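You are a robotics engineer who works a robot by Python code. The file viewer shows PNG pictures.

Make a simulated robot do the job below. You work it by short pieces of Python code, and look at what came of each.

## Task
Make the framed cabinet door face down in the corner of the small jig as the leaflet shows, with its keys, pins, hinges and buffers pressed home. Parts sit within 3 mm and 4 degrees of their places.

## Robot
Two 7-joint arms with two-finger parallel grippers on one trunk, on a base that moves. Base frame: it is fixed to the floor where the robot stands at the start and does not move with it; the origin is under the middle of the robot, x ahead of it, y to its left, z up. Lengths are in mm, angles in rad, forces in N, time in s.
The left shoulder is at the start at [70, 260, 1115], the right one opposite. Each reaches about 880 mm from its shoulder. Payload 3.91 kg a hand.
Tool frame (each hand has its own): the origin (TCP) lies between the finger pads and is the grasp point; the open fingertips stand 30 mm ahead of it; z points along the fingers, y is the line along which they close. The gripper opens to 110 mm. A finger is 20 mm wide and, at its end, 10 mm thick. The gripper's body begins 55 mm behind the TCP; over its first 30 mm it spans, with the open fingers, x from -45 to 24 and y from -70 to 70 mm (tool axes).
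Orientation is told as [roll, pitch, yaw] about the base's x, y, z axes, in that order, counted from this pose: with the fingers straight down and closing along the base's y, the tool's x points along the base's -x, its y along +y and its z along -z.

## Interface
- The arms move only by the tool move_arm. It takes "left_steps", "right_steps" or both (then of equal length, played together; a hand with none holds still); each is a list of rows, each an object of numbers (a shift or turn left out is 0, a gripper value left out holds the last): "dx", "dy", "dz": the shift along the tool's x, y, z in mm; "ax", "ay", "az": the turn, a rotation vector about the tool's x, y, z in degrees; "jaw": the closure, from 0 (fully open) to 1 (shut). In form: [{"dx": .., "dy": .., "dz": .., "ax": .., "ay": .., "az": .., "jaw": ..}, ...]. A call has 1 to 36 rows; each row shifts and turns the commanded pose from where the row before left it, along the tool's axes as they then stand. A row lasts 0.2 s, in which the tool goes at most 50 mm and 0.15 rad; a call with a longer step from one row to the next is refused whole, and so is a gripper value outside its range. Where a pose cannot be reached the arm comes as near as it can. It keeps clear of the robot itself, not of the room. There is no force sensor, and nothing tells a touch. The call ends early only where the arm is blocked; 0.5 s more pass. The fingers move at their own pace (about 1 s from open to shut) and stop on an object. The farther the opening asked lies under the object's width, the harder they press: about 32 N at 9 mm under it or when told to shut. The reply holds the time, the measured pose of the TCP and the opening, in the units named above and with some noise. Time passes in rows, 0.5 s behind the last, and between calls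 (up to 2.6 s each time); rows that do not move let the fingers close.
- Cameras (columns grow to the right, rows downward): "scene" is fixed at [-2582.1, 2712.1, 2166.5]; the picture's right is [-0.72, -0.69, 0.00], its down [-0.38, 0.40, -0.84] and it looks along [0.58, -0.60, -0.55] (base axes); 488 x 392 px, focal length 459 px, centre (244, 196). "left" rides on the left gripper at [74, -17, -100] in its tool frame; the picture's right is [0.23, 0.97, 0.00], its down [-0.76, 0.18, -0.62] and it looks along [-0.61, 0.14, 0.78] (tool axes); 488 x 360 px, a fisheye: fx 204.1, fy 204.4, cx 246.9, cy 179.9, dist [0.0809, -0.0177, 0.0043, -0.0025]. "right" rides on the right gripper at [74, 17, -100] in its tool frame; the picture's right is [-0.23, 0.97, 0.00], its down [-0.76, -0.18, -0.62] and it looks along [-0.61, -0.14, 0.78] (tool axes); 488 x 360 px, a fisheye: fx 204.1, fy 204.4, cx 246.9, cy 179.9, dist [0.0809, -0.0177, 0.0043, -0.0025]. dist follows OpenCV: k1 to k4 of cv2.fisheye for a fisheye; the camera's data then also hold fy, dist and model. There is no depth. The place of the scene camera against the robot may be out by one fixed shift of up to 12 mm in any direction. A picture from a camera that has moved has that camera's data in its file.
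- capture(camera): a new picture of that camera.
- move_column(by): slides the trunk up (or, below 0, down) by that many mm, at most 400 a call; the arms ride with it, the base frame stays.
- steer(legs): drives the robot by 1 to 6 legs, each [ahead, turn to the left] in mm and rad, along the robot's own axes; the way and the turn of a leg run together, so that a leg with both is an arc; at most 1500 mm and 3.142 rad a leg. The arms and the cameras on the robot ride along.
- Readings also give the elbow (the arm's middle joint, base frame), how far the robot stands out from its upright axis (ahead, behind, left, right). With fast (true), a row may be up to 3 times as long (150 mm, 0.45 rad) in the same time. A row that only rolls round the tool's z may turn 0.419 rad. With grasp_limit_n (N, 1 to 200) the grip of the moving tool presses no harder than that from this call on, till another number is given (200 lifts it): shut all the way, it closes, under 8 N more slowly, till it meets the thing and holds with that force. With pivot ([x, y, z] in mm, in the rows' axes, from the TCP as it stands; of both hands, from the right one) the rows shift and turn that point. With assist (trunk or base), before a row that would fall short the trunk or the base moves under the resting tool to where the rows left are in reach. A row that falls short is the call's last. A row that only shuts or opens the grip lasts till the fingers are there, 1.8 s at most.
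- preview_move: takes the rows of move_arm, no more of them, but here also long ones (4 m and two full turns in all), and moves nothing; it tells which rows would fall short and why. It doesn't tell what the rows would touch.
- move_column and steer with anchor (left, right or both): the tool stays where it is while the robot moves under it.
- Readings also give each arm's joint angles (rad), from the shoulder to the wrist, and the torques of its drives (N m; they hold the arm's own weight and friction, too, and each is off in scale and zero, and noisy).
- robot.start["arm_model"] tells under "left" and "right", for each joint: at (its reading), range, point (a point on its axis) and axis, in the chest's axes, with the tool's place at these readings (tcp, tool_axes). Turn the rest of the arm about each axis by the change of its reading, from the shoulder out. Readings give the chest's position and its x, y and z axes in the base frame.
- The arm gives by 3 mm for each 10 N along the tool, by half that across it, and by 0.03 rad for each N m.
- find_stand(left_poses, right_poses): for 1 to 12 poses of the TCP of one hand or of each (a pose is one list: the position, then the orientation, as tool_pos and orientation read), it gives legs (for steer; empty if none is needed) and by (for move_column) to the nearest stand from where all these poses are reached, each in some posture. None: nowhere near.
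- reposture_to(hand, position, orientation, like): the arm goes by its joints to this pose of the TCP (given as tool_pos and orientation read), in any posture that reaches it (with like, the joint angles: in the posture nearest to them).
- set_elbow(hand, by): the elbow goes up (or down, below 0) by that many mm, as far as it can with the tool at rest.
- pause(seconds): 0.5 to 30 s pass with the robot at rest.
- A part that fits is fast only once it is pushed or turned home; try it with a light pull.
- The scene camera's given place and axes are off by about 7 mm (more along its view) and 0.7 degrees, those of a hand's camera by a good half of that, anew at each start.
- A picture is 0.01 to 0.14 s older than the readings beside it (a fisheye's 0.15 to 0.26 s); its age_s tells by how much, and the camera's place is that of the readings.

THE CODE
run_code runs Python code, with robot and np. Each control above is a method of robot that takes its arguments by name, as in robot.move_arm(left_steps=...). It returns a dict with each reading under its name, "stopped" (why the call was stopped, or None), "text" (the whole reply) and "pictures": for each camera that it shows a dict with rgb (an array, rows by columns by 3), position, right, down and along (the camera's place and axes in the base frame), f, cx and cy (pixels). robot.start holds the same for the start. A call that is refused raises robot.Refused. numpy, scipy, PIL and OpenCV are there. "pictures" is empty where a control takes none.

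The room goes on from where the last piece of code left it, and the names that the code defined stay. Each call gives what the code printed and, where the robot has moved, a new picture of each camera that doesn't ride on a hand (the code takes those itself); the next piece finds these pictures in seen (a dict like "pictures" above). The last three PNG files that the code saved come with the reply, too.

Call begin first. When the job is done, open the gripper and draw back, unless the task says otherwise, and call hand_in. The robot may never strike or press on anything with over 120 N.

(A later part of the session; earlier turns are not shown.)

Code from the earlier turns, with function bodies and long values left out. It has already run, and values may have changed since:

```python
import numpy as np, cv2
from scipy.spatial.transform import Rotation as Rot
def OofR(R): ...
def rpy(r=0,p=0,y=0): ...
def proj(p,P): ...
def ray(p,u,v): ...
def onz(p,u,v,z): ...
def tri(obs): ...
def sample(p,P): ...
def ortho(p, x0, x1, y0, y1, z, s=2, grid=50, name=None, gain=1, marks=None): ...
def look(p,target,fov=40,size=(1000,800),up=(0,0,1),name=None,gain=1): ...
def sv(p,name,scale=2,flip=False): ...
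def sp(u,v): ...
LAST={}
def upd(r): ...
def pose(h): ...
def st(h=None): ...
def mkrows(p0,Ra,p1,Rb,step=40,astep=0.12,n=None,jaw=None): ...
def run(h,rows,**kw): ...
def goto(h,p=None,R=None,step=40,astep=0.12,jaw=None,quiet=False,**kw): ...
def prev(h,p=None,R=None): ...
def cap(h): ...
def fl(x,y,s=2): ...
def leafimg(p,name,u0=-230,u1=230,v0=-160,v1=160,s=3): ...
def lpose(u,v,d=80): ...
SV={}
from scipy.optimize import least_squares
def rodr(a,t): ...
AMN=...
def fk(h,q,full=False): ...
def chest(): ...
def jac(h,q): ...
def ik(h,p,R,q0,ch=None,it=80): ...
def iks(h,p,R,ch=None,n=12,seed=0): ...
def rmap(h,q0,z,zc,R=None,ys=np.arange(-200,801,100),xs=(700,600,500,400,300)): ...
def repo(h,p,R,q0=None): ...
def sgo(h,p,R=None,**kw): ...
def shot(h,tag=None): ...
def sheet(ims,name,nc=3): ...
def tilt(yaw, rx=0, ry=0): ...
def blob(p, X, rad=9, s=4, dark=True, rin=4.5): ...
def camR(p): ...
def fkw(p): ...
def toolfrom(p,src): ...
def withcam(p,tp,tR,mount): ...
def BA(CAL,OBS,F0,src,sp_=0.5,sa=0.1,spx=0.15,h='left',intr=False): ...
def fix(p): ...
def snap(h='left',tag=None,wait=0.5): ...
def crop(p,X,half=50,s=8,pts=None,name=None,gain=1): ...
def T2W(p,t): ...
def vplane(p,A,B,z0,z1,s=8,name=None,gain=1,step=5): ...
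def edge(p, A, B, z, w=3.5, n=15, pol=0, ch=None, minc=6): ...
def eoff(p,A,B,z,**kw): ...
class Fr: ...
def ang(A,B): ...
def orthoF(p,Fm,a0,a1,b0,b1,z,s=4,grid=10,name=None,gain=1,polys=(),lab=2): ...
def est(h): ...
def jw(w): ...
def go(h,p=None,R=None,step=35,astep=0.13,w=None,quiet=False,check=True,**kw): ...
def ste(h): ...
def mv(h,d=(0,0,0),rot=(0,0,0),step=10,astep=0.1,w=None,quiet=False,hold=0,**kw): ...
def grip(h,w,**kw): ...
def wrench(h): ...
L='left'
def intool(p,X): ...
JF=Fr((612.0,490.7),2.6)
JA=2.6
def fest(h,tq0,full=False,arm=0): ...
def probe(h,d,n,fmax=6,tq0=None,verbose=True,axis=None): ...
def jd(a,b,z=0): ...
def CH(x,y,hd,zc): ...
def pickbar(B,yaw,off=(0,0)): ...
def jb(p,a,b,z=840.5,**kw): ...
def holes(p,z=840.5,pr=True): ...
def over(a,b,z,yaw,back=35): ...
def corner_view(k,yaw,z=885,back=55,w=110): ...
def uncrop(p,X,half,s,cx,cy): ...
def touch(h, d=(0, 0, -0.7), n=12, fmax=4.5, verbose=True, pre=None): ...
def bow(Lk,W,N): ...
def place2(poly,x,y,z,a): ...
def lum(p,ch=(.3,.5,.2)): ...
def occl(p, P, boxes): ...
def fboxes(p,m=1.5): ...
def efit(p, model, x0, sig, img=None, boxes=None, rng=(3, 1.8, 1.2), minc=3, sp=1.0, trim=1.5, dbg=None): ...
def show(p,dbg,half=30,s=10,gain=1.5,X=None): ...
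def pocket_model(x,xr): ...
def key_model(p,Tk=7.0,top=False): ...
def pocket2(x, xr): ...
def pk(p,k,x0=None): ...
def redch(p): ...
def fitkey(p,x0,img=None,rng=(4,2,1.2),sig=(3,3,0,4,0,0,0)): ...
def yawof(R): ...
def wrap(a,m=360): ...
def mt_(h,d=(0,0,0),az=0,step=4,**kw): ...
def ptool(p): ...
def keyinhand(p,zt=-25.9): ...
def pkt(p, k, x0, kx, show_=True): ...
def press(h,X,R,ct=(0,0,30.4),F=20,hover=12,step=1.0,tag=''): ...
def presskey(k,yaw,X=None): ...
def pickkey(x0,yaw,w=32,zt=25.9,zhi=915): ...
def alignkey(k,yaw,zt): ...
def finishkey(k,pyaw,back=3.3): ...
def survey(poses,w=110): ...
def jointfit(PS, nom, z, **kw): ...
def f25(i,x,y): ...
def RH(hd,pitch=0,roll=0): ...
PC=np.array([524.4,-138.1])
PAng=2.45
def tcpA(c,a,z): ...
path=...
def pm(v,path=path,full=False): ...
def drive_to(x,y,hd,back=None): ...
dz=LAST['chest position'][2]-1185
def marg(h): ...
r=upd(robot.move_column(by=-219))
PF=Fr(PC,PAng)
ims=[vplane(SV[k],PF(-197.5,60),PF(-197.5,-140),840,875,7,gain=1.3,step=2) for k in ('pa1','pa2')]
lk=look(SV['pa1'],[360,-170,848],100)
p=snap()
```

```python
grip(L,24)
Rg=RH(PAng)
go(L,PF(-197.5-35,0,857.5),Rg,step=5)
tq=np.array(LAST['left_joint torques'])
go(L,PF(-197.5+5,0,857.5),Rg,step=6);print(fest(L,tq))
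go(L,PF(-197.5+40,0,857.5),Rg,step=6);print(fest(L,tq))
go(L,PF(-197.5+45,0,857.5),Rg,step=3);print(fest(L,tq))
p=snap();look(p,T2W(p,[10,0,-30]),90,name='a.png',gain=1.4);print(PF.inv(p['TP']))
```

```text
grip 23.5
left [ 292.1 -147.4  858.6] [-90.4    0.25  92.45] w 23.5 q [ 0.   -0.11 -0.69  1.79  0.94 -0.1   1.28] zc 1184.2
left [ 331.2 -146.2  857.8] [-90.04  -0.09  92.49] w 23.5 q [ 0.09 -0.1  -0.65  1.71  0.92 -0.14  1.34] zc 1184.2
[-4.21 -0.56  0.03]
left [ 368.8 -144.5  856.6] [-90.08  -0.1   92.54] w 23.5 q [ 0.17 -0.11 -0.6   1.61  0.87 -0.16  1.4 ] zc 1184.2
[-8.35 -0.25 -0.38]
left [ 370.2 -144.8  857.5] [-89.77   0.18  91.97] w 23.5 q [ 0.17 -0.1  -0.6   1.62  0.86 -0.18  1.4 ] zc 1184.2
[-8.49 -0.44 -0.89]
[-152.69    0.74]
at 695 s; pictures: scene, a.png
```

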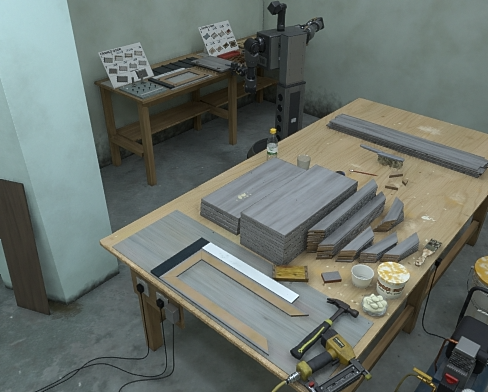

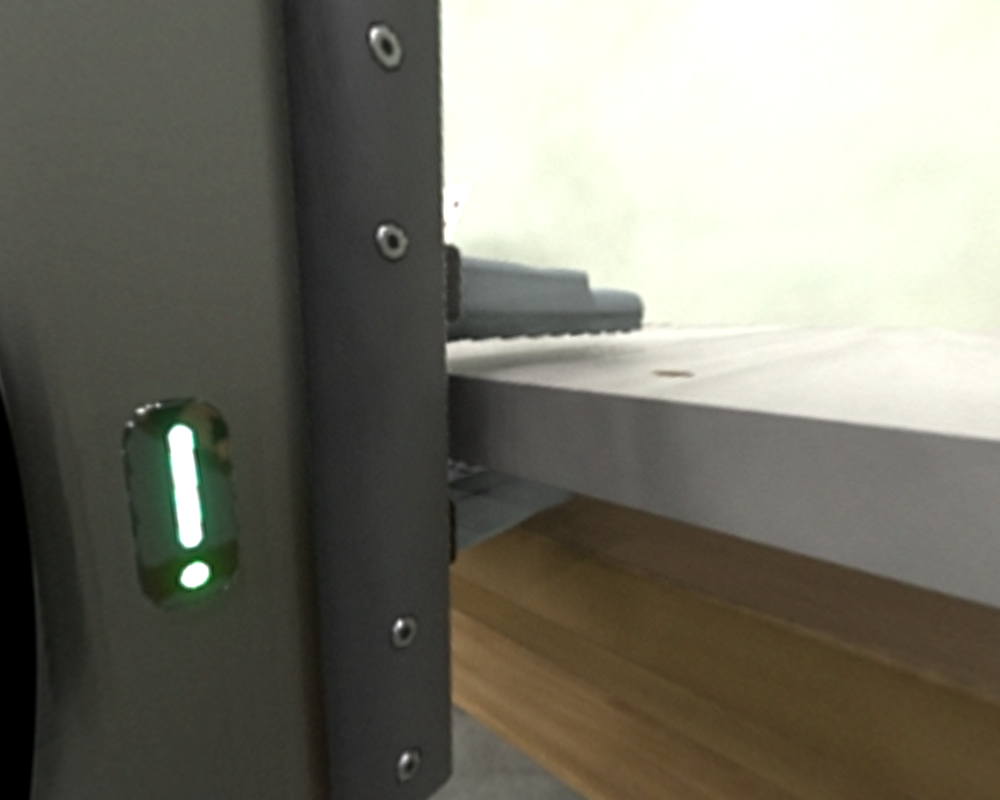

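```python
tqE=np.mean([upd(robot.pause(seconds=0.5))['left_joint torques'] for i in range(3)],0)
grip(L,0,grasp_limit_n=200)
def hstate(tq=None):
    p,R=est(L);W=fest(L,tqE if tq is None else tq,full=True);c,Rc=chest()
    print('p',p.round(1),'pitch',np.degrees(np.arcsin(R[2,2])).round(2),'roll',np.degrees(np.arcsin(R[2,0])).round(2),'hd',np.degrees(np.arctan2(R[1,2],R[0,2])).round(2),'w',LAST['left_grip_width'],'F',(Rc@W[:3]).round(1),'M(tool)',(R.T@Rc@W[3:]).round(2))
hstate()
for i in range(6):
    run(L,[dict(dy=-0.5,ax=0.25)]*2);hstate()
p=snap();look(p,T2W(p,[30,0,60]),100,name='a.png',gain=1.4);
```

```text
grip 15.0
p [ 371.8 -145.2  858. ] pitch -0.04 roll -0.0 hd 1.98 w 15.0 F [-0.7 -0.1 -0.4] M(tool) [0.13 0.   0.07]
p [ 371.6 -145.1  857.8] pitch -0.06 roll -0.0 hd 1.98 w 15.0 F [ 0.5  0.8 -5.1] M(tool) [ 0.12  0.36 -0.08]
p [ 371.7 -145.3  857.8] pitch -0.11 roll -0.04 hd 1.98 w 15.0 F [-1.6  1.2 -3.5] M(tool) [-0.99  0.31  0.04]
p [ 371.  -145.   858.2] pitch -0.1 roll 0.04 hd 2.05 w 15.0 F [-2.5  2.3 -7.1] M(tool) [-0.89  0.82  0.04]
p [ 371.2 -145.7  859.2] pitch -0.26 roll 0.04 hd 2.13 w 15.0 F [-1.1  1.9 -7.5] M(tool) [-1.55  0.42  0.08]
p [ 371.8 -144.6  860. ] pitch -0.28 roll -0.1 hd 1.93 w 15.0 F [-0.9  2.  -6.9] M(tool) [-2.33  0.61 -0.01]
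p [ 371.4 -144.5  859.7] pitch -0.32 roll 0.01 hd 1.89 w 15.0 F [ 0.6  1.9 -9.1] M(tool) [-2.12  0.66 -0.05]
at 701 s; pictures: scene, a.png
```

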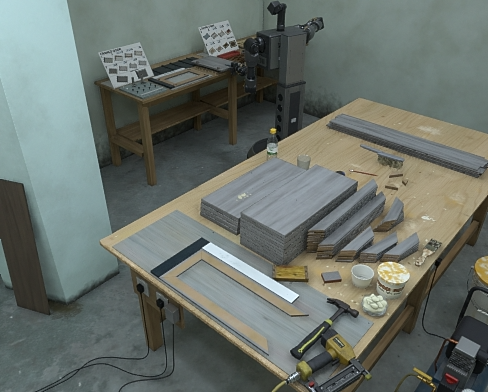

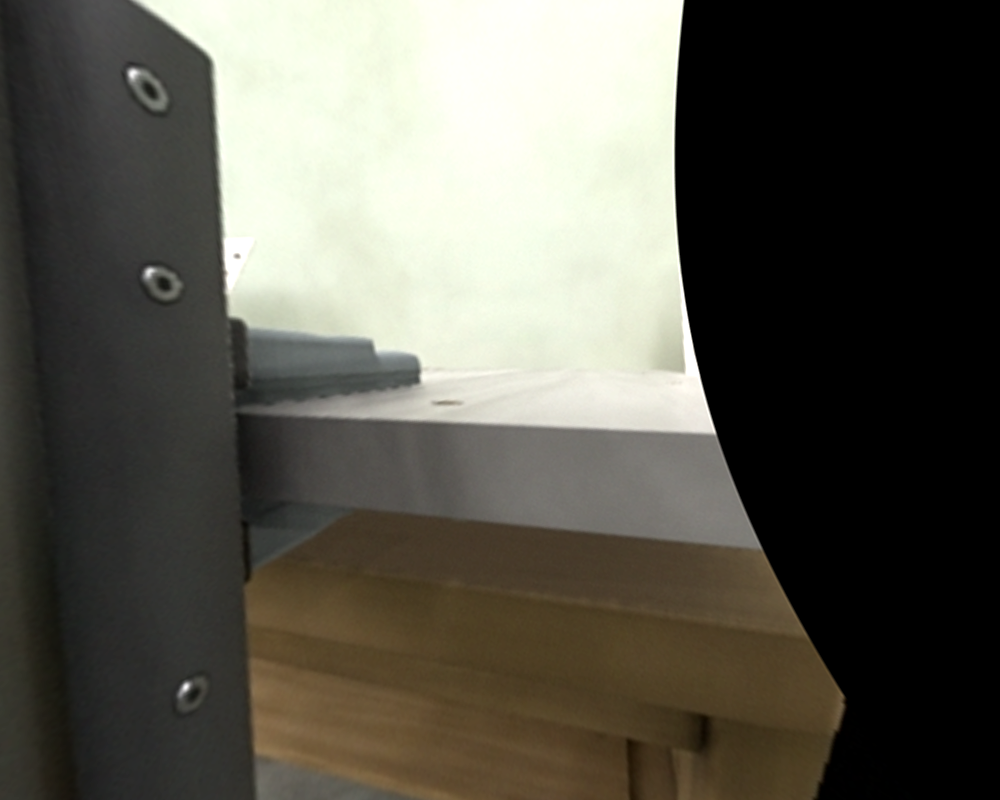

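```python
for i in range(6):
    run(L,[dict(dy=-0.25,ax=0.2)]*2);hstate()
p=snap();look(p,T2W(p,[30,0,60]),100,name='a.png',gain=1.4);
```

```text
p [ 371.6 -144.7  861.6] pitch 0.43 roll -0.06 hd 1.89 w 15.0 F [-2.   2.2 -8.3] M(tool) [-2.2   0.76 -0.01]
p [ 371.6 -145.1  861.6] pitch 0.36 roll -0.02 hd 1.89 w 15.0 F [-1.2  0.9 -8.2] M(tool) [-2.27  0.43 -0.03]
p [ 371.7 -144.9  862.7] pitch 0.91 roll 0.0 hd 1.78 w 15.0 F [-2.5  1.7 -7.2] M(tool) [-2.49  0.68  0.02]
p [ 371.7 -144.8  862.5] pitch 1.61 roll -0.07 hd 1.9 w 15.0 F [-2.6  2.6 -8.8] M(tool) [-2.02  0.82 -0.03]
p [ 371.8 -144.9  862.5] pitch 1.52 roll -0.06 hd 1.92 w 15.0 F [-1.3  1.1 -8.1] M(tool) [-2.24  0.49 -0.  ]
p [ 372.  -145.   863.1] pitch 2.32 roll 0.13 hd 1.91 w 15.0 F [-0.8  3.  -7.1] M(tool) [-2.46  1.   -0.02]
at 706 s; pictures: scene, a.png
```

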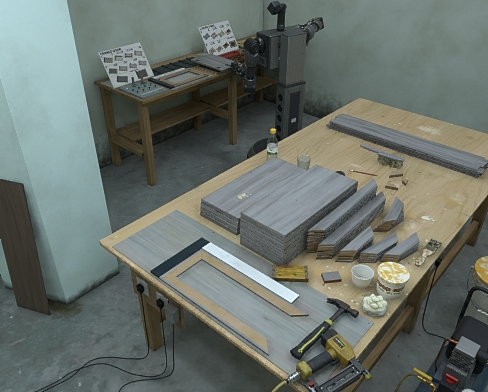

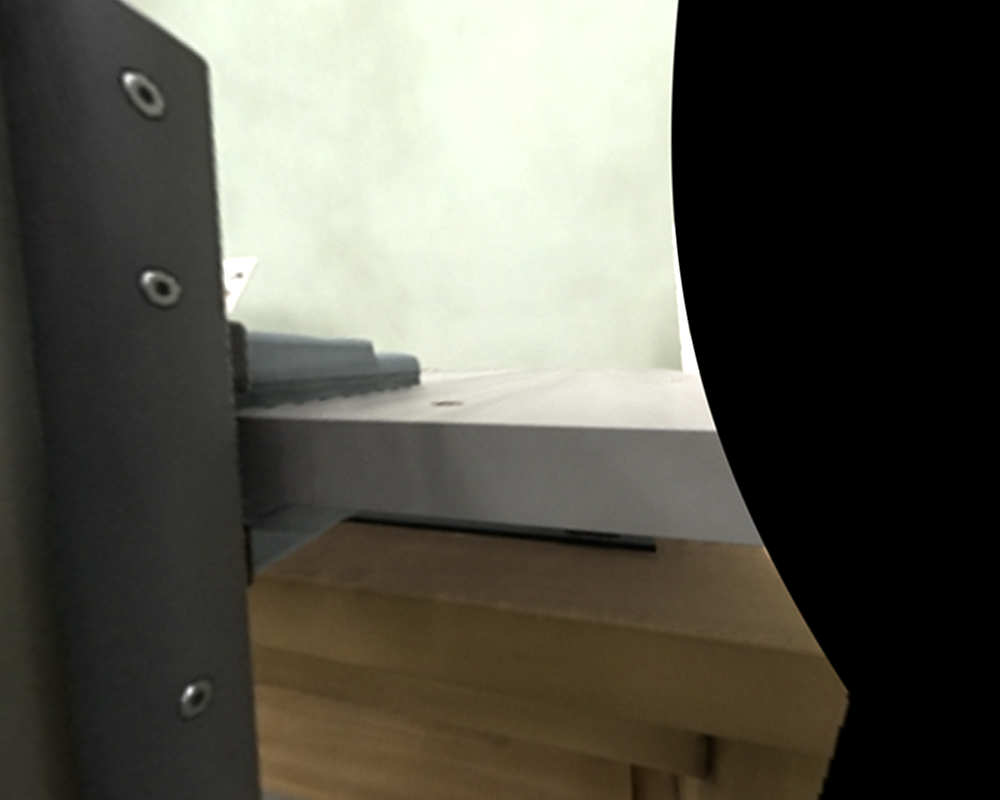

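```python
DROOP=3.1
def hpose():
    p,R=est(L);return p,np.degrees(np.arctan2(R[1,2],R[0,2])),np.degrees(np.arcsin(R[2,2])),R
def carry(P,hd,pitch,step=7,astep=0.02,droop=None):
    dr=DROOP if droop is None else droop
    p0,h0,pi0,R=hpose();Rc0=R@Rot.from_euler('x',dr,degrees=True).as_matrix();Rc1=RH(hd,pitch+dr)
    rows=mkrows(p0,Rc0,P,Rc1,step,astep)
    if len(rows)>3:
        half=lambda r_:{k:v/2 for k,v in r_.items()}
        rows=[half(rows[0])]*2+rows[1:-1]+[half(rows[-1])]*2
    t=robot.preview_move(left_steps=rows[:36])['text']
    if 'every row' not in t: raise RuntimeError(t)
    r=run(L,rows);hstate();print('   margin',marg(L))
    if r['stopped']: raise RuntimeError(r['stopped'])
def tcpP(c,a,z): return np.r_[c-152.7*np.array([np.cos(np.radians(a)),np.sin(np.radians(a))]),z]
C1=JF(-224,-265);A1=JA-56
carry(tcpP(PC,PAng,877),PAng-0.5,1.0,step=3)
for t in (0.2,0.4):
    a=PAng+(A1-PAng)*t;carry(tcpP(PC+(C1-PC)*t,a,877),a-0.5,1.0)
p=snap();look(p,T2W(p,[30,0,60]),100,name='a.png',gain=1.4);
```

```text
p [ 370.9 -145.3  880.4] pitch 3.68 roll -0.17 hd 2.21 w 15.0 F [-1.7  2.3 -7.2] M(tool) [-2.44  0.78  0.05]
   margin 0.31
p [349.1 -43.3 877.5] pitch 1.21 roll 0.49 hd -9.2 w 15.0 F [  2.  -20.1  -6.6] M(tool) [-2.6  -4.94  0.02]
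   margin 0.57
p [330.6  55.9 878.3] pitch 0.92 roll 0.67 hd -20.42 w 15.0 F [ 18.  -48.5 -23.6] M(tool) [ 2.01 -9.31  0.03]
   margin 0.5
at 718 s; pictures: scene, a.png
```

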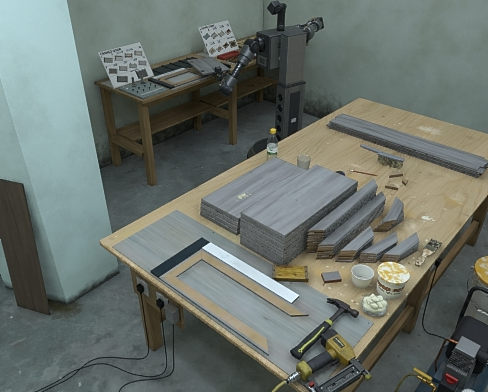

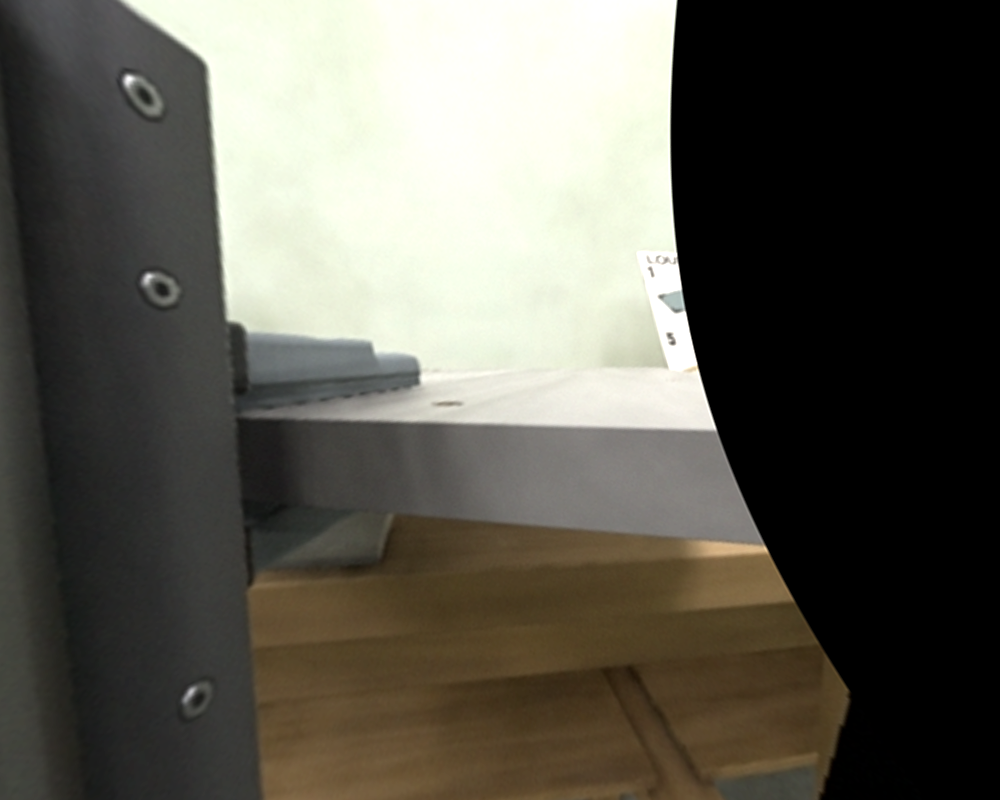

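```python
DROOP=0.4
for t in (0.6,0.8,1.0):
    a=PAng+(A1-PAng)*t;carry(tcpP(PC+(C1-PC)*t,a,875),a-0.5,0.7)
p=snap();look(p,T2W(p,[30,10,60]),100,name='a.png',gain=1.4);print(JF.inv(p['TP']))
```

```text
p [319.4 152.4 876.1] pitch 0.43 roll 0.01 hd -31.53 w 15.0 F [ 41.4 -57.3 -54.7] M(tool) [ 8.99 -6.69  0.05]
   margin 0.55
p [311.9 247.9 875.2] pitch 0.72 roll -0.01 hd -42.58 w 15.0 F [ 63.5 -35.9 -83.8] M(tool) [15.91  1.9   0.02]
   margin 0.3
p [310.2 338.8 876.3] pitch 0.63 roll 0.05 hd -53.9 w 15.0 F [ 55.7  -1.  -75.2] M(tool) [15.99  7.52  0.  ]
   margin 0.18
[-308.2  -137.96]
at 730 s; pictures: scene, a.png
```

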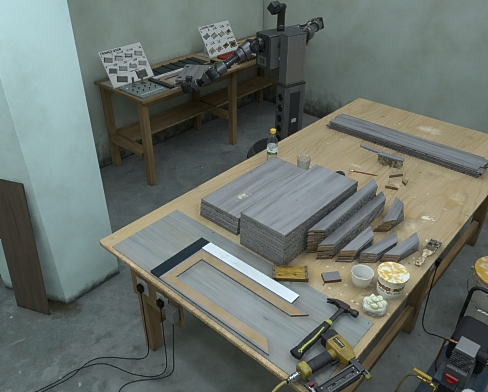

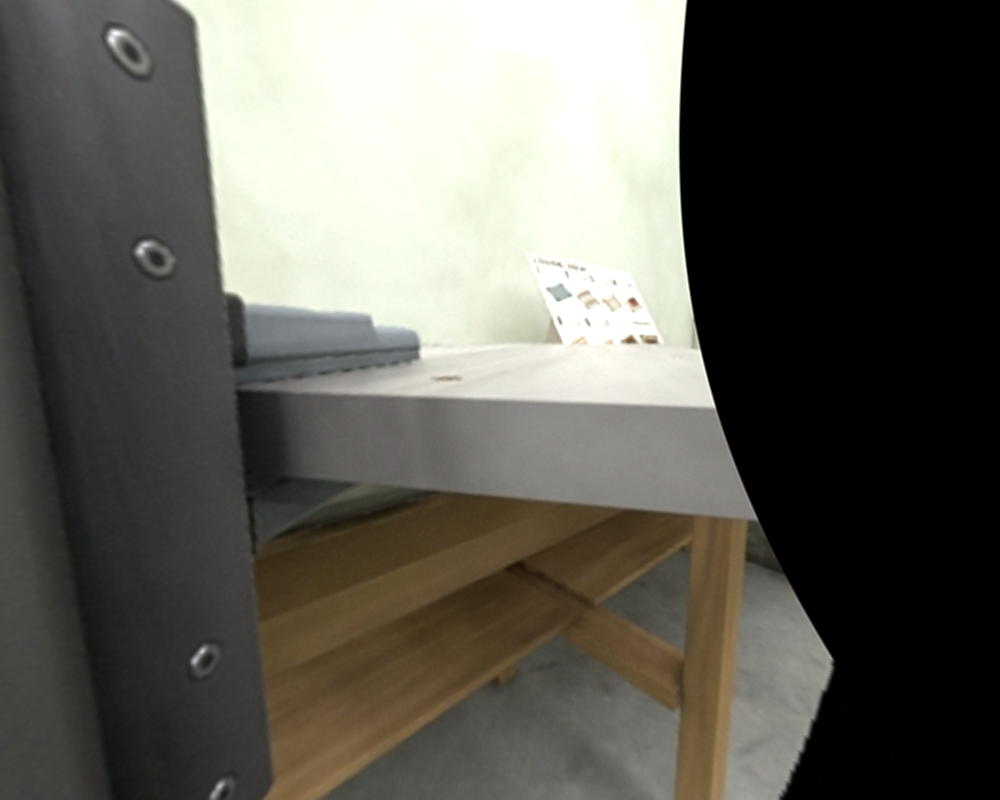

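```python
st(L)
Pd=tcpP(C1,A1,856)
carry(Pd,A1-0.5,0.3,step=3)
carry(Pd+[0,0,-3.5],A1-0.5,0.2,step=1.5)
tqL=np.mean([upd(robot.pause(seconds=0.5))['left_joint torques'] for i in range(3)],0)
hstate(tqL)
for i in range(6):
    run(L,[dict(dy=1.0)]);hstate(tqL)
```

```text
left [309.3 339.6 875. ] [-91.1    0.06  36.1 ] w 15.0 q [-0.14  1.19 -0.36  1.14  0.33  1.16  2.82] t 730.0
p [309.3 337.1 856.9] pitch 0.53 roll 0.07 hd -54.19 w 15.0 F [ 48.4  -5.4 -70.4] M(tool) [14.12  5.68  0.11]
   margin 0.22
p [309.4 339.2 851. ] pitch -0.09 roll 0.22 hd -53.99 w 15.0 F [ 52.4  -1.8 -73.5] M(tool) [14.44  6.86  0.11]
   margin 0.23
p [308.9 339.  850.9] pitch -0.04 roll 0.25 hd -54.02 w 15.0 F [-0.3  0.3  0.1] M(tool) [-0.01 -0.01  0.  ]
p [308.8 338.8 850.5] pitch -0.06 roll 0.18 hd -54.12 w 15.0 F [-5.2 -2.   4.1] M(tool) [-0.82 -1.04 -0.02]
p [309.8 338.7 849.2] pitch 0.06 roll 0.18 hd -54.04 w 15.0 F [ 0.2 -0.1  0.5] M(tool) [-0.25  0.07  0.03]
p [310.4 339.3 848.3] pitch 0.21 roll 0.1 hd -54.11 w 15.0 F [-1.3 -1.2  1.5] M(tool) [-0.24 -0.45 -0.01]
p [309.6 339.  848. ] pitch 0.19 roll 0.01 hd -54.0 w 15.0 F [0.7 1.3 0.6] M(tool) [0.22 0.29 0.09]
p [309.9 339.  847.8] pitch 0.2 roll -0.04 hd -54.08 w 15.0 F [-6.1 -3.1  8.4] M(tool) [-1.04 -1.25  0.03]
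p [309.7 339.4 847.1] pitch 0.48 roll -0.45 hd -54.08 w 15.0 F [-3.3 -1.2  8.7] M(tool) [-0.58 -0.62  0.27]
at 739 s; pictures: scene
```

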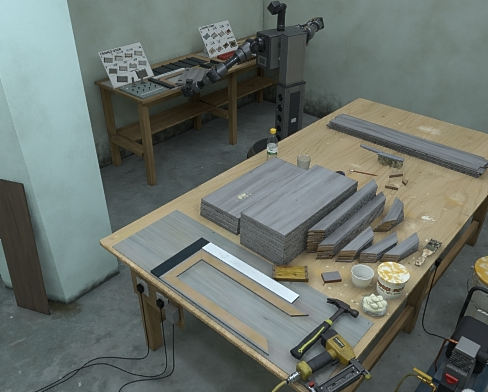

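```python
run(L,[dict(dy=-1.2)]);hstate(tqL)
grip(L,19);hstate(tqL)
upd(robot.pause(seconds=1.0));hstate(tqL)
grip(L,25);upd(robot.pause(seconds=1.0));hstate(tqL)
p=snap();look(p,T2W(p,[30,0,40]),80,name='a.png',gain=1.4);
```

```text
p [309.2 338.7 847. ] pitch 0.4 roll -0.29 hd -53.97 w 15.0 F [-2.1  2.5  5.2] M(tool) [ 0.52 -0.26  0.26]
grip 18.9
p [310.  339.2 845.9] pitch 0.38 roll -0.24 hd -53.96 w 18.9 F [0.2 2.8 9.7] M(tool) [ 1.77  0.47 -0.05]
p [309.6 338.9 845.7] pitch 0.35 roll -0.2 hd -53.97 w 18.9 F [-1.6 -0.8 11.3] M(tool) [ 1.21 -0.24 -0.02]
grip 25.1
p [309.7 338.7 845.4] pitch 0.35 roll -0.16 hd -53.96 w 25.1 F [-0.7 -0.2 10.9] M(tool) [ 1.22  0.06 -0.01]
at 744 s; pictures: scene, a.png
```

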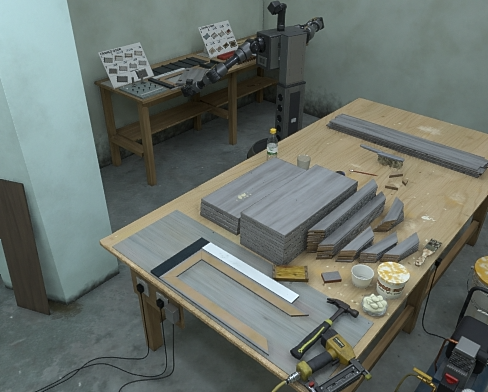

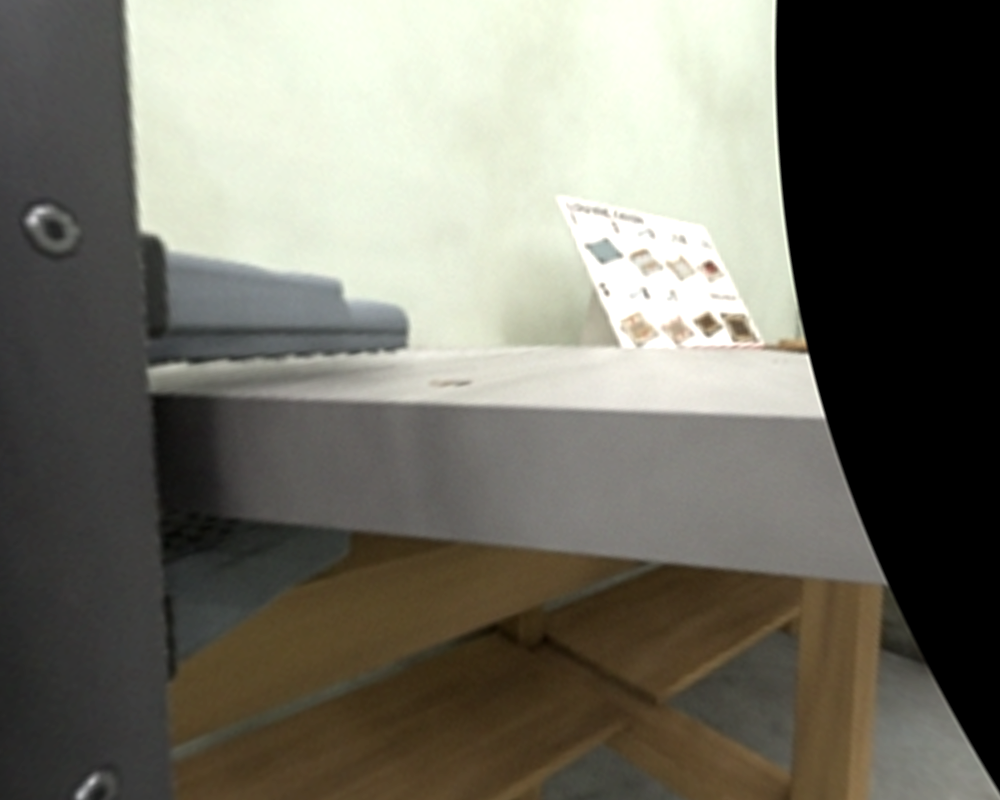

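```python
run(L,[dict(dy=-1.3)]*2);hstate(tqL)
p0,h0,pi0,R=hpose()
go(L,np.r_[p0[:2]-40*R[:2,2],848],RH(h0),step=5)
go(L,np.r_[p0[:2]-95*R[:2,2],848],RH(h0),step=8)
go(L,np.r_[p0[:2]-95*R[:2,2],960],RH(h0,-20),step=15,astep=0.06)
p=snap();look(p,JF(-200,-240,850),90,name='a.png',gain=1.3);
```

```text
p [309.3 338.6 847.7] pitch 0.31 roll -0.11 hd -53.9 w 25.1 F [2.4 2.2 8.2] M(tool) [1.9  0.77 0.02]
left [286.9 371.6 848.6] [-89.73  -0.1   36.11] w 25.1 q [-0.15  1.15 -0.35  0.98  0.29  1.29  2.78] zc 1185.1
left [252.5 415.6 847.9] [-89.77  -0.07  36.06] w 25.1 q [-0.23  1.14 -0.21  0.87  0.15  1.45  2.68] zc 1184.8
left [253.9 416.3 960. ] [-70.31   0.12  35.98] w 25.1 q [-1.14  1.33  0.9   1.31 -0.58  1.06  2.36] zc 1188.3
at 751 s; pictures: scene, a.png
```

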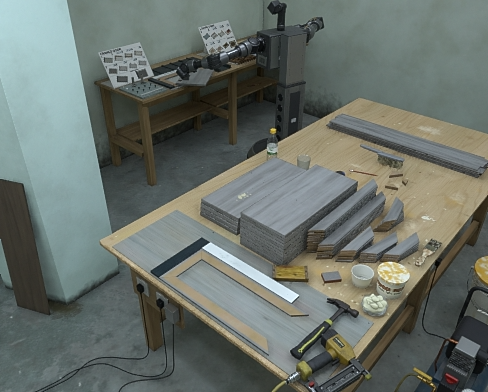

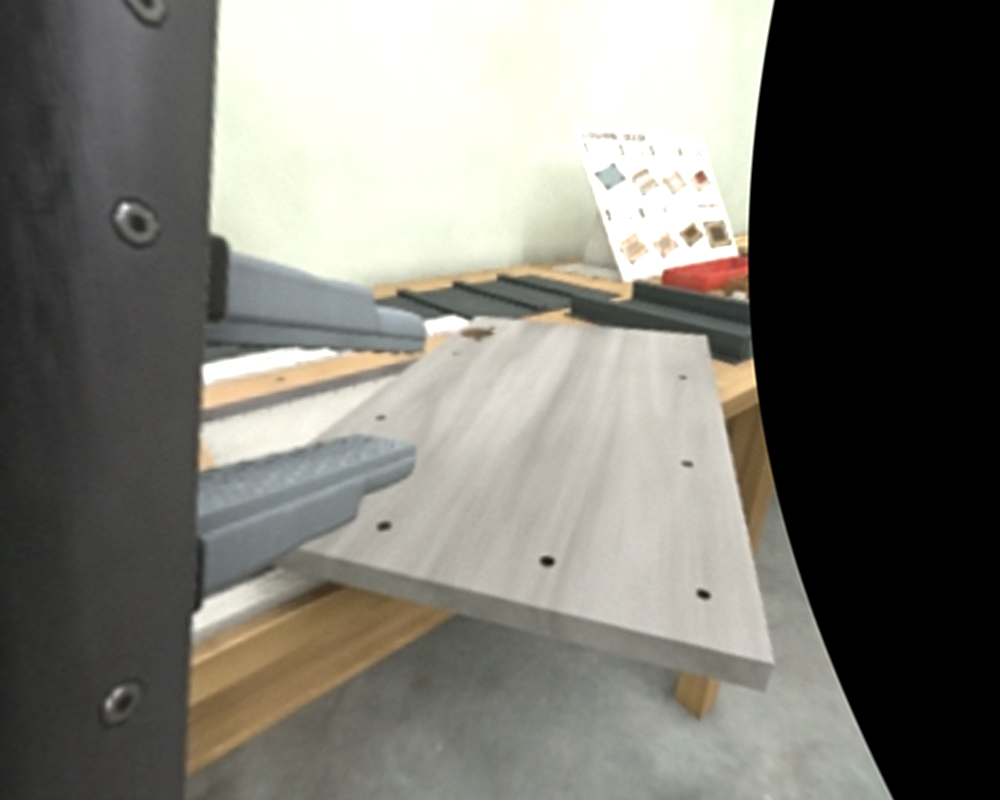

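```python
r=upd(robot.move_column(by=1400-LAST['chest position'][2]));print(r['stopped']);st()
ok=False
for P,R in [([230,250,1080],rpy(0,0,-90)),([200,350,1080],rpy(0,0,-60)),([260,200,1100],rpy(0,-20,-60))]:
    try: repo(L,P,R,np.array([1.5,0.9,-1.95,1.6,-1.1,0,1.0]));ok=True;break
    except robot.Refused as ex: print(ex)
if ok: drive_to(-30,20,0,back=False);st()
```

```text
None
left [ 253.3  415.7 1171. ] [-70.3    0.23  35.92] w 25.1 q [-1.17  1.33  0.94  1.32 -0.57  1.06  2.37] t 754.6
right [  83.2 -654.5 1083.8] [  0.    -4.98 -11.86] w 109.6 q [ 1.77  1.12 -2.03  2.08 -1.23 -0.13  2.5 ] t 754.6
ik [ 1.84  1.28 -2.11  1.98 -1.28 -0.04  0.88] 0.0 0.19
left [ 229.8  248.6 1080.8] [ -0.23  -0.23 -90.13] w 25.1 q [ 1.69  1.29 -1.96  1.96 -1.3  -0.07  0.85] t 760.8
None [-29.5, 28.0, 0.69]
None [-37.8, 24.0, -0.0]
left [ 360.2  520.8 1079.6] [ -0.23  -0.4  -78.61] w 25.1 q [ 1.69  1.29 -1.96  1.96 -1.31 -0.07  0.85] t 767.9
right [ 396.6 -393.9 1083.9] [ 0.   -5.04 -0.29] w 109.6 q [ 1.72  1.12 -2.01  2.06 -1.22 -0.16  2.49] t 767.9
at 768 s; pictures: scene
```

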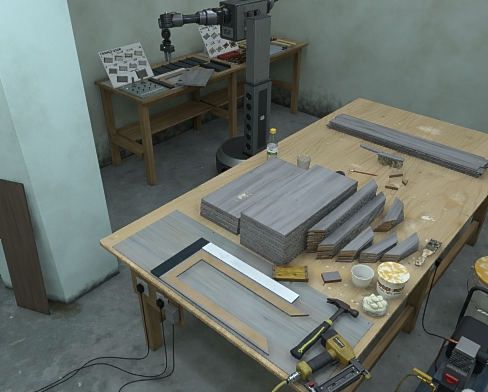

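```python
ZP=855.5
PH={'h1':(100,70),'h2':(100,-70),'l1':(40,172),'l2':(-40,172),'n1':(-100,70),'n2':(-100,-70),'r1':(40,-172),'r2':(-40,-172),'bL':(-100,172),'bR':(-100,-172),'d1':(94,157),'d2':(94,112),'d3':(94,-112),'d4':(94,-157)}
def panelpose(p,g,pr=True,rad=9):
    # g=(a,b,ang) guess in jig axes
    g=np.array(g,float)
    for it in range(2):
        Fp=Fr(JF(g[0],g[1]),JA+g[2]);O={}
        for k,v in PH.items():
            X=Fp(*v,ZP)
            if occl(p,X[None],fboxes(p,4))[0]: continue
            b=blob(p,X,rad=rad if it==0 else 6)
            if b is not None: O[k]=JF.inv(b)
        if len(O)<2: print('few holes',O);return None
        s=least_squares(lambda x:np.concatenate([(Fr(x[:2],x[2])(*PH[k])-v)/0.4 for k,v in O.items()]),g,loss='soft_l1');g=s.x
    if pr: print('panel',g.round(2),{k:(Fr(g[:2],g[2]).inv(v)-PH[k]).round(1).tolist() for k,v in O.items()})
    return g
def pview(p,g,name='a.png'):
    Fp=Fr(g[:2],g[2]);return orthoF(p,JF,-460,60,-540,60,ZP,2,grid=20,name=name,polys=[[Fp(a*125.5,b*197.5) for a,b in((1,1),(1,-1),(-1,-1),(-1,1))]])
go(L,JF(-230,-190,1020),rpy(0,0,JA-90),w=110,step=25)
p=snap();g=panelpose(p,(-224,-265,34));pview(p,g);
```

```text
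left [ 389.3  290.3 1020.6] [ -0.01   0.22 -87.03] w 109.7 q [ 1.51  0.69 -1.95  2.07 -1.23 -0.23  1.4 ] zc 1400.0
panel [-222.92 -264.47   34.34] {'h1': [0.5, -0.5], 'l1': [-0.4, 1.3], 'l2': [0.2, 0.2], 'bL': [-3.6, -0.1], 'd1': [0.2, -0.4], 'd2': [0.1, 0.0]}
at 771 s; pictures: scene, a.png
```

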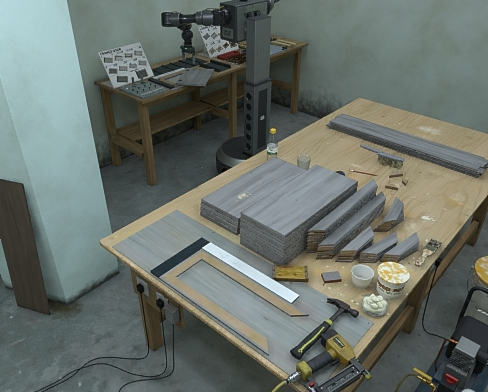

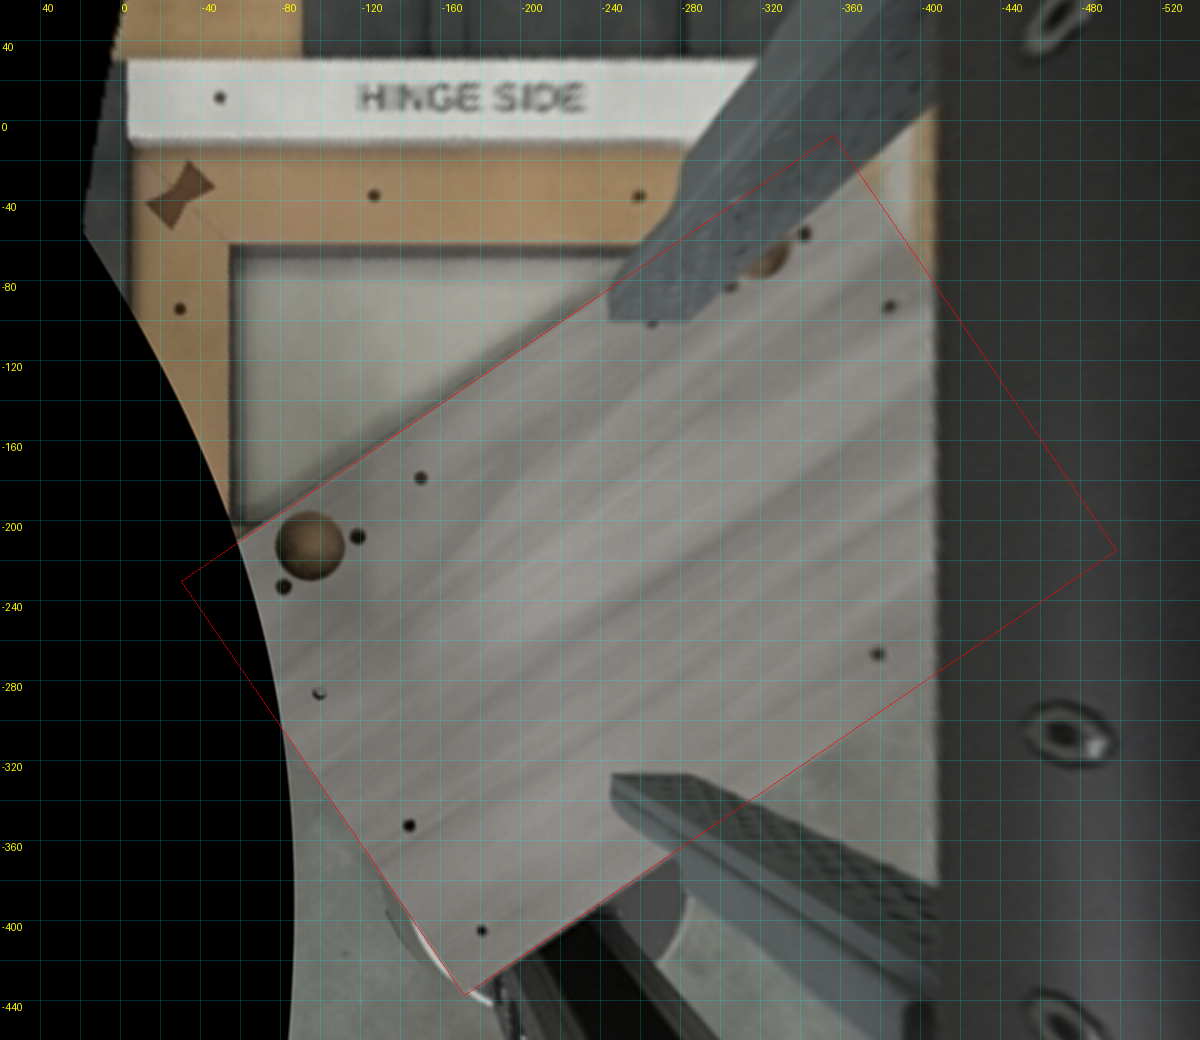

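```python
PH['bL']=(-103.5,172);PH['bR']=(-103.5,-172)
def pf(g): return Fr(JF(g[0],g[1]),JA+g[2])
def corners(g): F_=Fr(g[:2],g[2]);return np.array([F_(a*125.5,b*197.5) for a,b in((1,1),(1,-1),(-1,-1),(-1,1))]).round(1).tolist()
ZT=873.5
Fp=pf(g);Rr=rpy(0,0,JA+180+g[2])
go(L,Fp(-125.5-20,160,930),Rr,w=0,step=25)
go(L,Fp(-125.5-18,160,ZT),Rr,step=10)
p=snap();g=panelpose(p,g);Fp=pf(g)
go(L,Fp(-125.5-10+20,160,ZT),rpy(0,0,JA+180+g[2]-4),step=2.5)
p=snap();g=panelpose(p,g+[5,3,-4.5],rad=12);print(corners(g));pview(p,g);
```

```text
left [190.3 257.6 930.4] [   0.04    0.03 -143.48] w 0.0 q [ 1.14  0.49 -2.17  2.4  -1.29 -0.85  0.97] zc 1398.9
left [191.4 258.5 872.9] [  -0.18    0.05 -142.89] w 0.0 q [ 0.98  0.58 -2.1   2.19 -1.1  -0.88  0.61] zc 1398.9
panel [-222.94 -264.91   34.21] {'n1': [-0.0, 0.1], 'n2': [0.0, 0.0], 'bL': [0.0, -0.2]}
left [212.7 274.6 874.3] [   0.23   -0.01 -147.06] w 0.0 q [ 1.01  0.66 -2.08  2.16 -1.04 -0.83  0.39] zc 1398.9
panel [-214.79 -264.61   29.61] {'n1': [-0.0, 0.1], 'n2': [0.0, 0.0], 'bL': [0.0, -0.1]}
[[-203.2, -30.9], [-8.1, -374.3], [-226.3, -498.3], [-421.5, -154.9]]
at 778 s; pictures: scene, a.png
```

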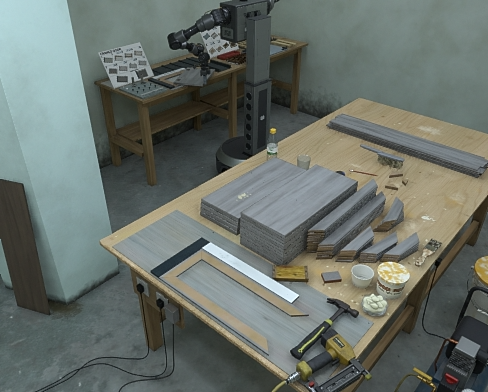

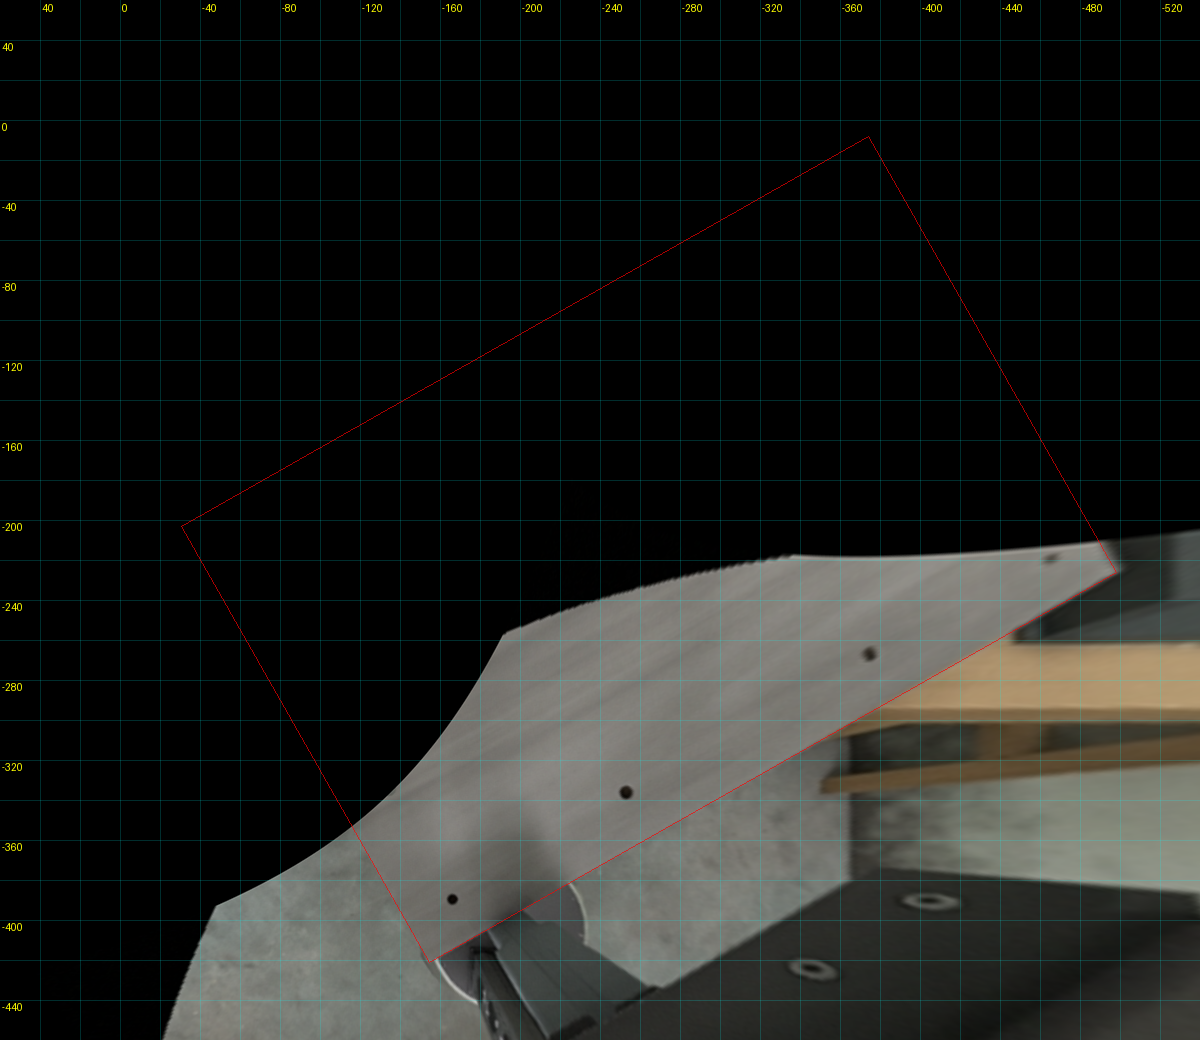

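```python
for i in range(8):
    if g[2]<2.5: break
    Fp=pf(g);c=Fp.inv(est(L)[0]);d=min(20,(g[2]-1.0)*4.3);da=d/4.3
    go(L,Fp(-135.5+d,min(c[1]+5,168),ZT),rpy(0,0,JA+180+g[2]-da),step=2.5,quiet=True)
    p=snap();g2=panelpose(p,g+[d*0.4,0,-da],rad=12)
    if g2 is None: break
    g=g2;print('   finger',pf(g).inv(p['TP']).round(1),corners(g))
    if corners(g)[1][0]>-3: break
pview(p,g);
```

```text
panel [-208.34 -263.68   25.06] {'n1': [-0.0, -0.0], 'n2': [0.1, 0.7], 'bL': [-0.1, -0.6]}
   finger [-135.8  152. ] [[-178.3, -31.6], [-11.0, -389.4], [-238.4, -495.7], [-405.7, -137.9]]
panel [-199.26 -264.06   20.15] {'n1': [0.0, 0.0], 'n2': [0.0, 0.3], 'bL': [-0.0, -0.4]}
   finger [-135.7  149.5] [[-149.5, -35.4], [-13.4, -406.3], [-249.1, -492.7], [-385.1, -121.9]]
panel [-190.24 -264.58   15.7 ] {'n1': [0.0, 0.0], 'n2': [0.0, 0.2], 'bL': [-0.0, -0.2]}
   finger [-135.5  147.5] [[-122.9, -40.5], [-16.0, -420.7], [-257.6, -488.7], [-364.5, -108.4]]
panel [-181.91 -265.19   11.07] {'n1': [0.0, -0.0], 'n2': [-0.0, 0.2], 'bL': [-0.0, -0.2]}
   finger [-135.7  145.2] [[-96.7, -47.3], [-20.8, -434.9], [-267.1, -483.1], [-343.0, -95.5]]
panel [-174.03 -266.12    6.37] {'n1': [0.0, -0.0], 'n2': [0.0, 0.8], 'bL': [-0.1, -0.7]}
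   finger [-135.8  142.4] [[-71.2, -55.9], [-27.4, -448.5], [-276.9, -476.3], [-320.7, -83.7]]
panel [-165.37 -267.59    1.96] {'n1': [0.0, -0.0], 'n2': [-0.0, 0.8], 'bL': [-0.0, -0.7]}
   finger [-135.7  140.2] [[-46.7, -65.9], [-33.2, -460.7], [-284.0, -469.3], [-297.6, -74.5]]
at 794 s; pictures: scene, a.png
```

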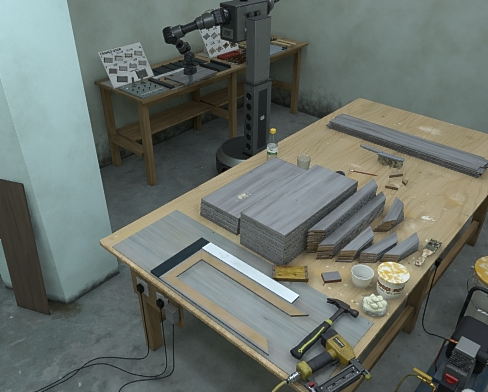

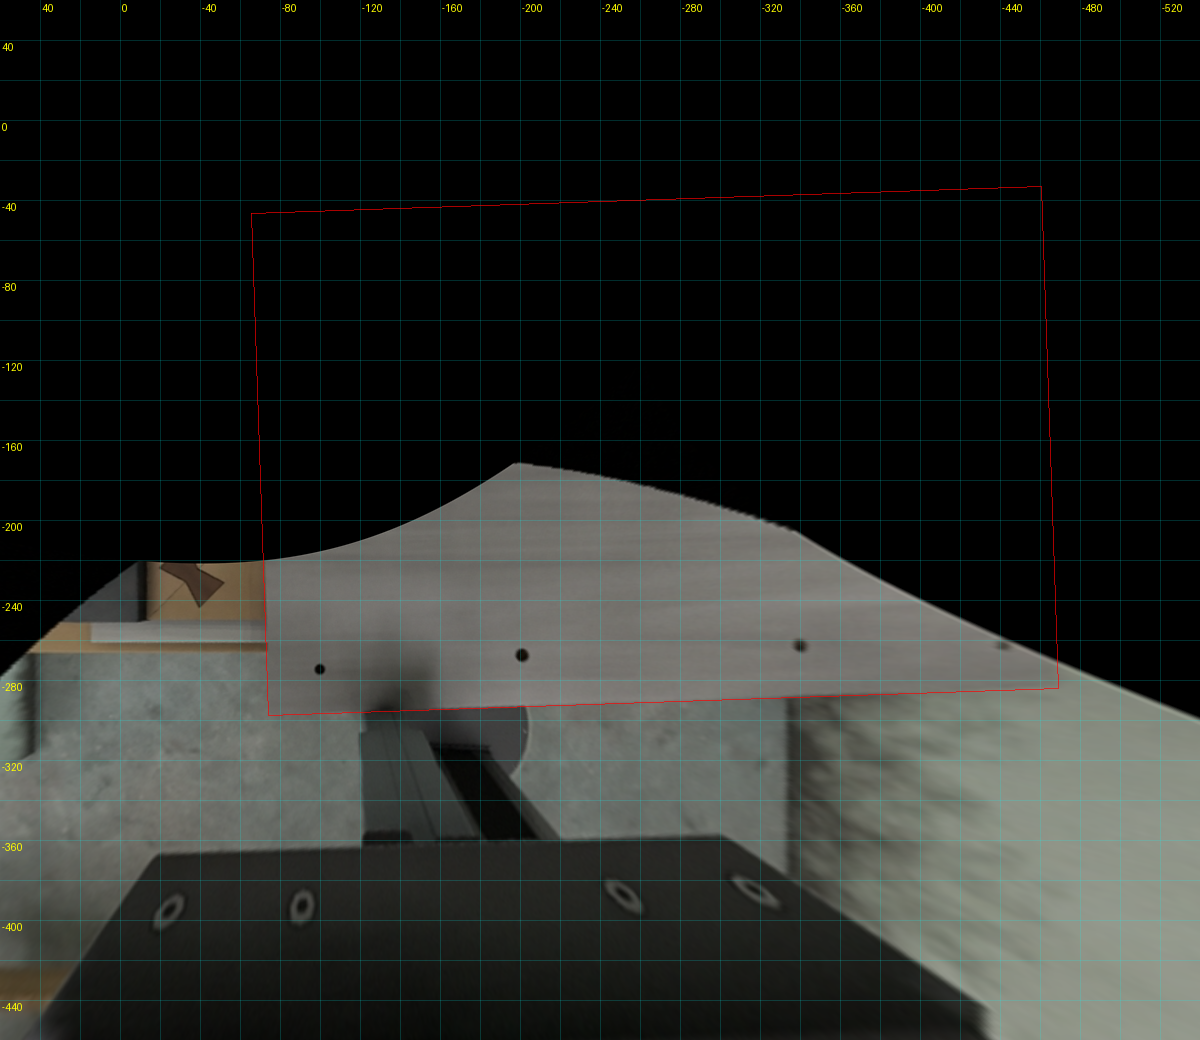

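```python
mv(L,jd(-8,0),step=4,quiet=True);mv(L,(0,0,60),step=20,quiet=True)
r=upd(robot.steer(legs=[[110,0]]));print(r['stopped'],r['robot x, y, heading'])
Rr=rpy(0,0,JA-90+1)
Fp=pf(g)
go(L,Fp(0,-197.5-22,930),Rr,w=110,step=25)
p=snap();g=panelpose(p,g);Fp=pf(g)
go(L,Fp(0,-197.5-18,ZT),Rr,step=10)
go(L,JF(g[0]+3,-440,ZT),rpy(0,0,JA-90),step=2.5)
p=snap();g=panelpose(p,[g[0],-232.5,0],rad=12)
go(L,JF(g[0]+2,-412,ZT),rpy(0,0,JA-90),step=2.5)
p=snap();g=panelpose(p,[g[0],-204.5,0],rad=12);print(corners(g));pview(p,g);
```

```text
None [78.6, 24.9, 0.004]
left [480.2  -3.7 927.9] [ -0.32  -0.34 -86.17] w 109.7 q [ 1.24 -0.1  -1.89  1.48 -1.25 -0.29  1.65] zc 1400.1
panel [-164.51 -269.04    1.97] {'r1': [-0.1, 0.0], 'r2': [0.3, -0.2], 'bR': [0.2, 0.2], 'd3': [-0.2, -0.2], 'd4': [-0.2, 0.1]}
left [477.7   1.3 874. ] [ -0.23   0.31 -86.16] w 109.7 q [ 1.17 -0.12 -1.98  1.35 -1.14 -0.31  1.55] zc 1398.3
left [470.3  41.5 874.4] [  0.25  -0.23 -87.48] w 109.7 q [ 1.17 -0.   -1.98  1.51 -1.13 -0.38  1.55] zc 1397.0
panel [-162.18 -234.63   -0.21] {'r1': [-0.1, 0.1], 'r2': [0.7, -0.3], 'bR': [0.8, 0.3], 'd3': [-0.5, -0.4], 'd4': [-0.4, 0.1]}
left [470.4  72.  872.9] [ -0.22  -0.08 -87.52] w 109.7 q [ 1.18  0.07 -1.99  1.57 -1.12 -0.39  1.53] zc 1397.0
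panel [-161.65 -203.89   -0.24] {'r1': [-0.1, 0.0], 'r2': [0.6, -0.2], 'bR': [0.6, 0.2], 'd3': [-0.4, -0.2], 'd4': [-0.3, 0.1]}
[[-35.3, -6.9], [-37.0, -401.9], [-288.0, -400.9], [-286.3, -5.9]]
at 811 s; pictures: scene, a.png
```

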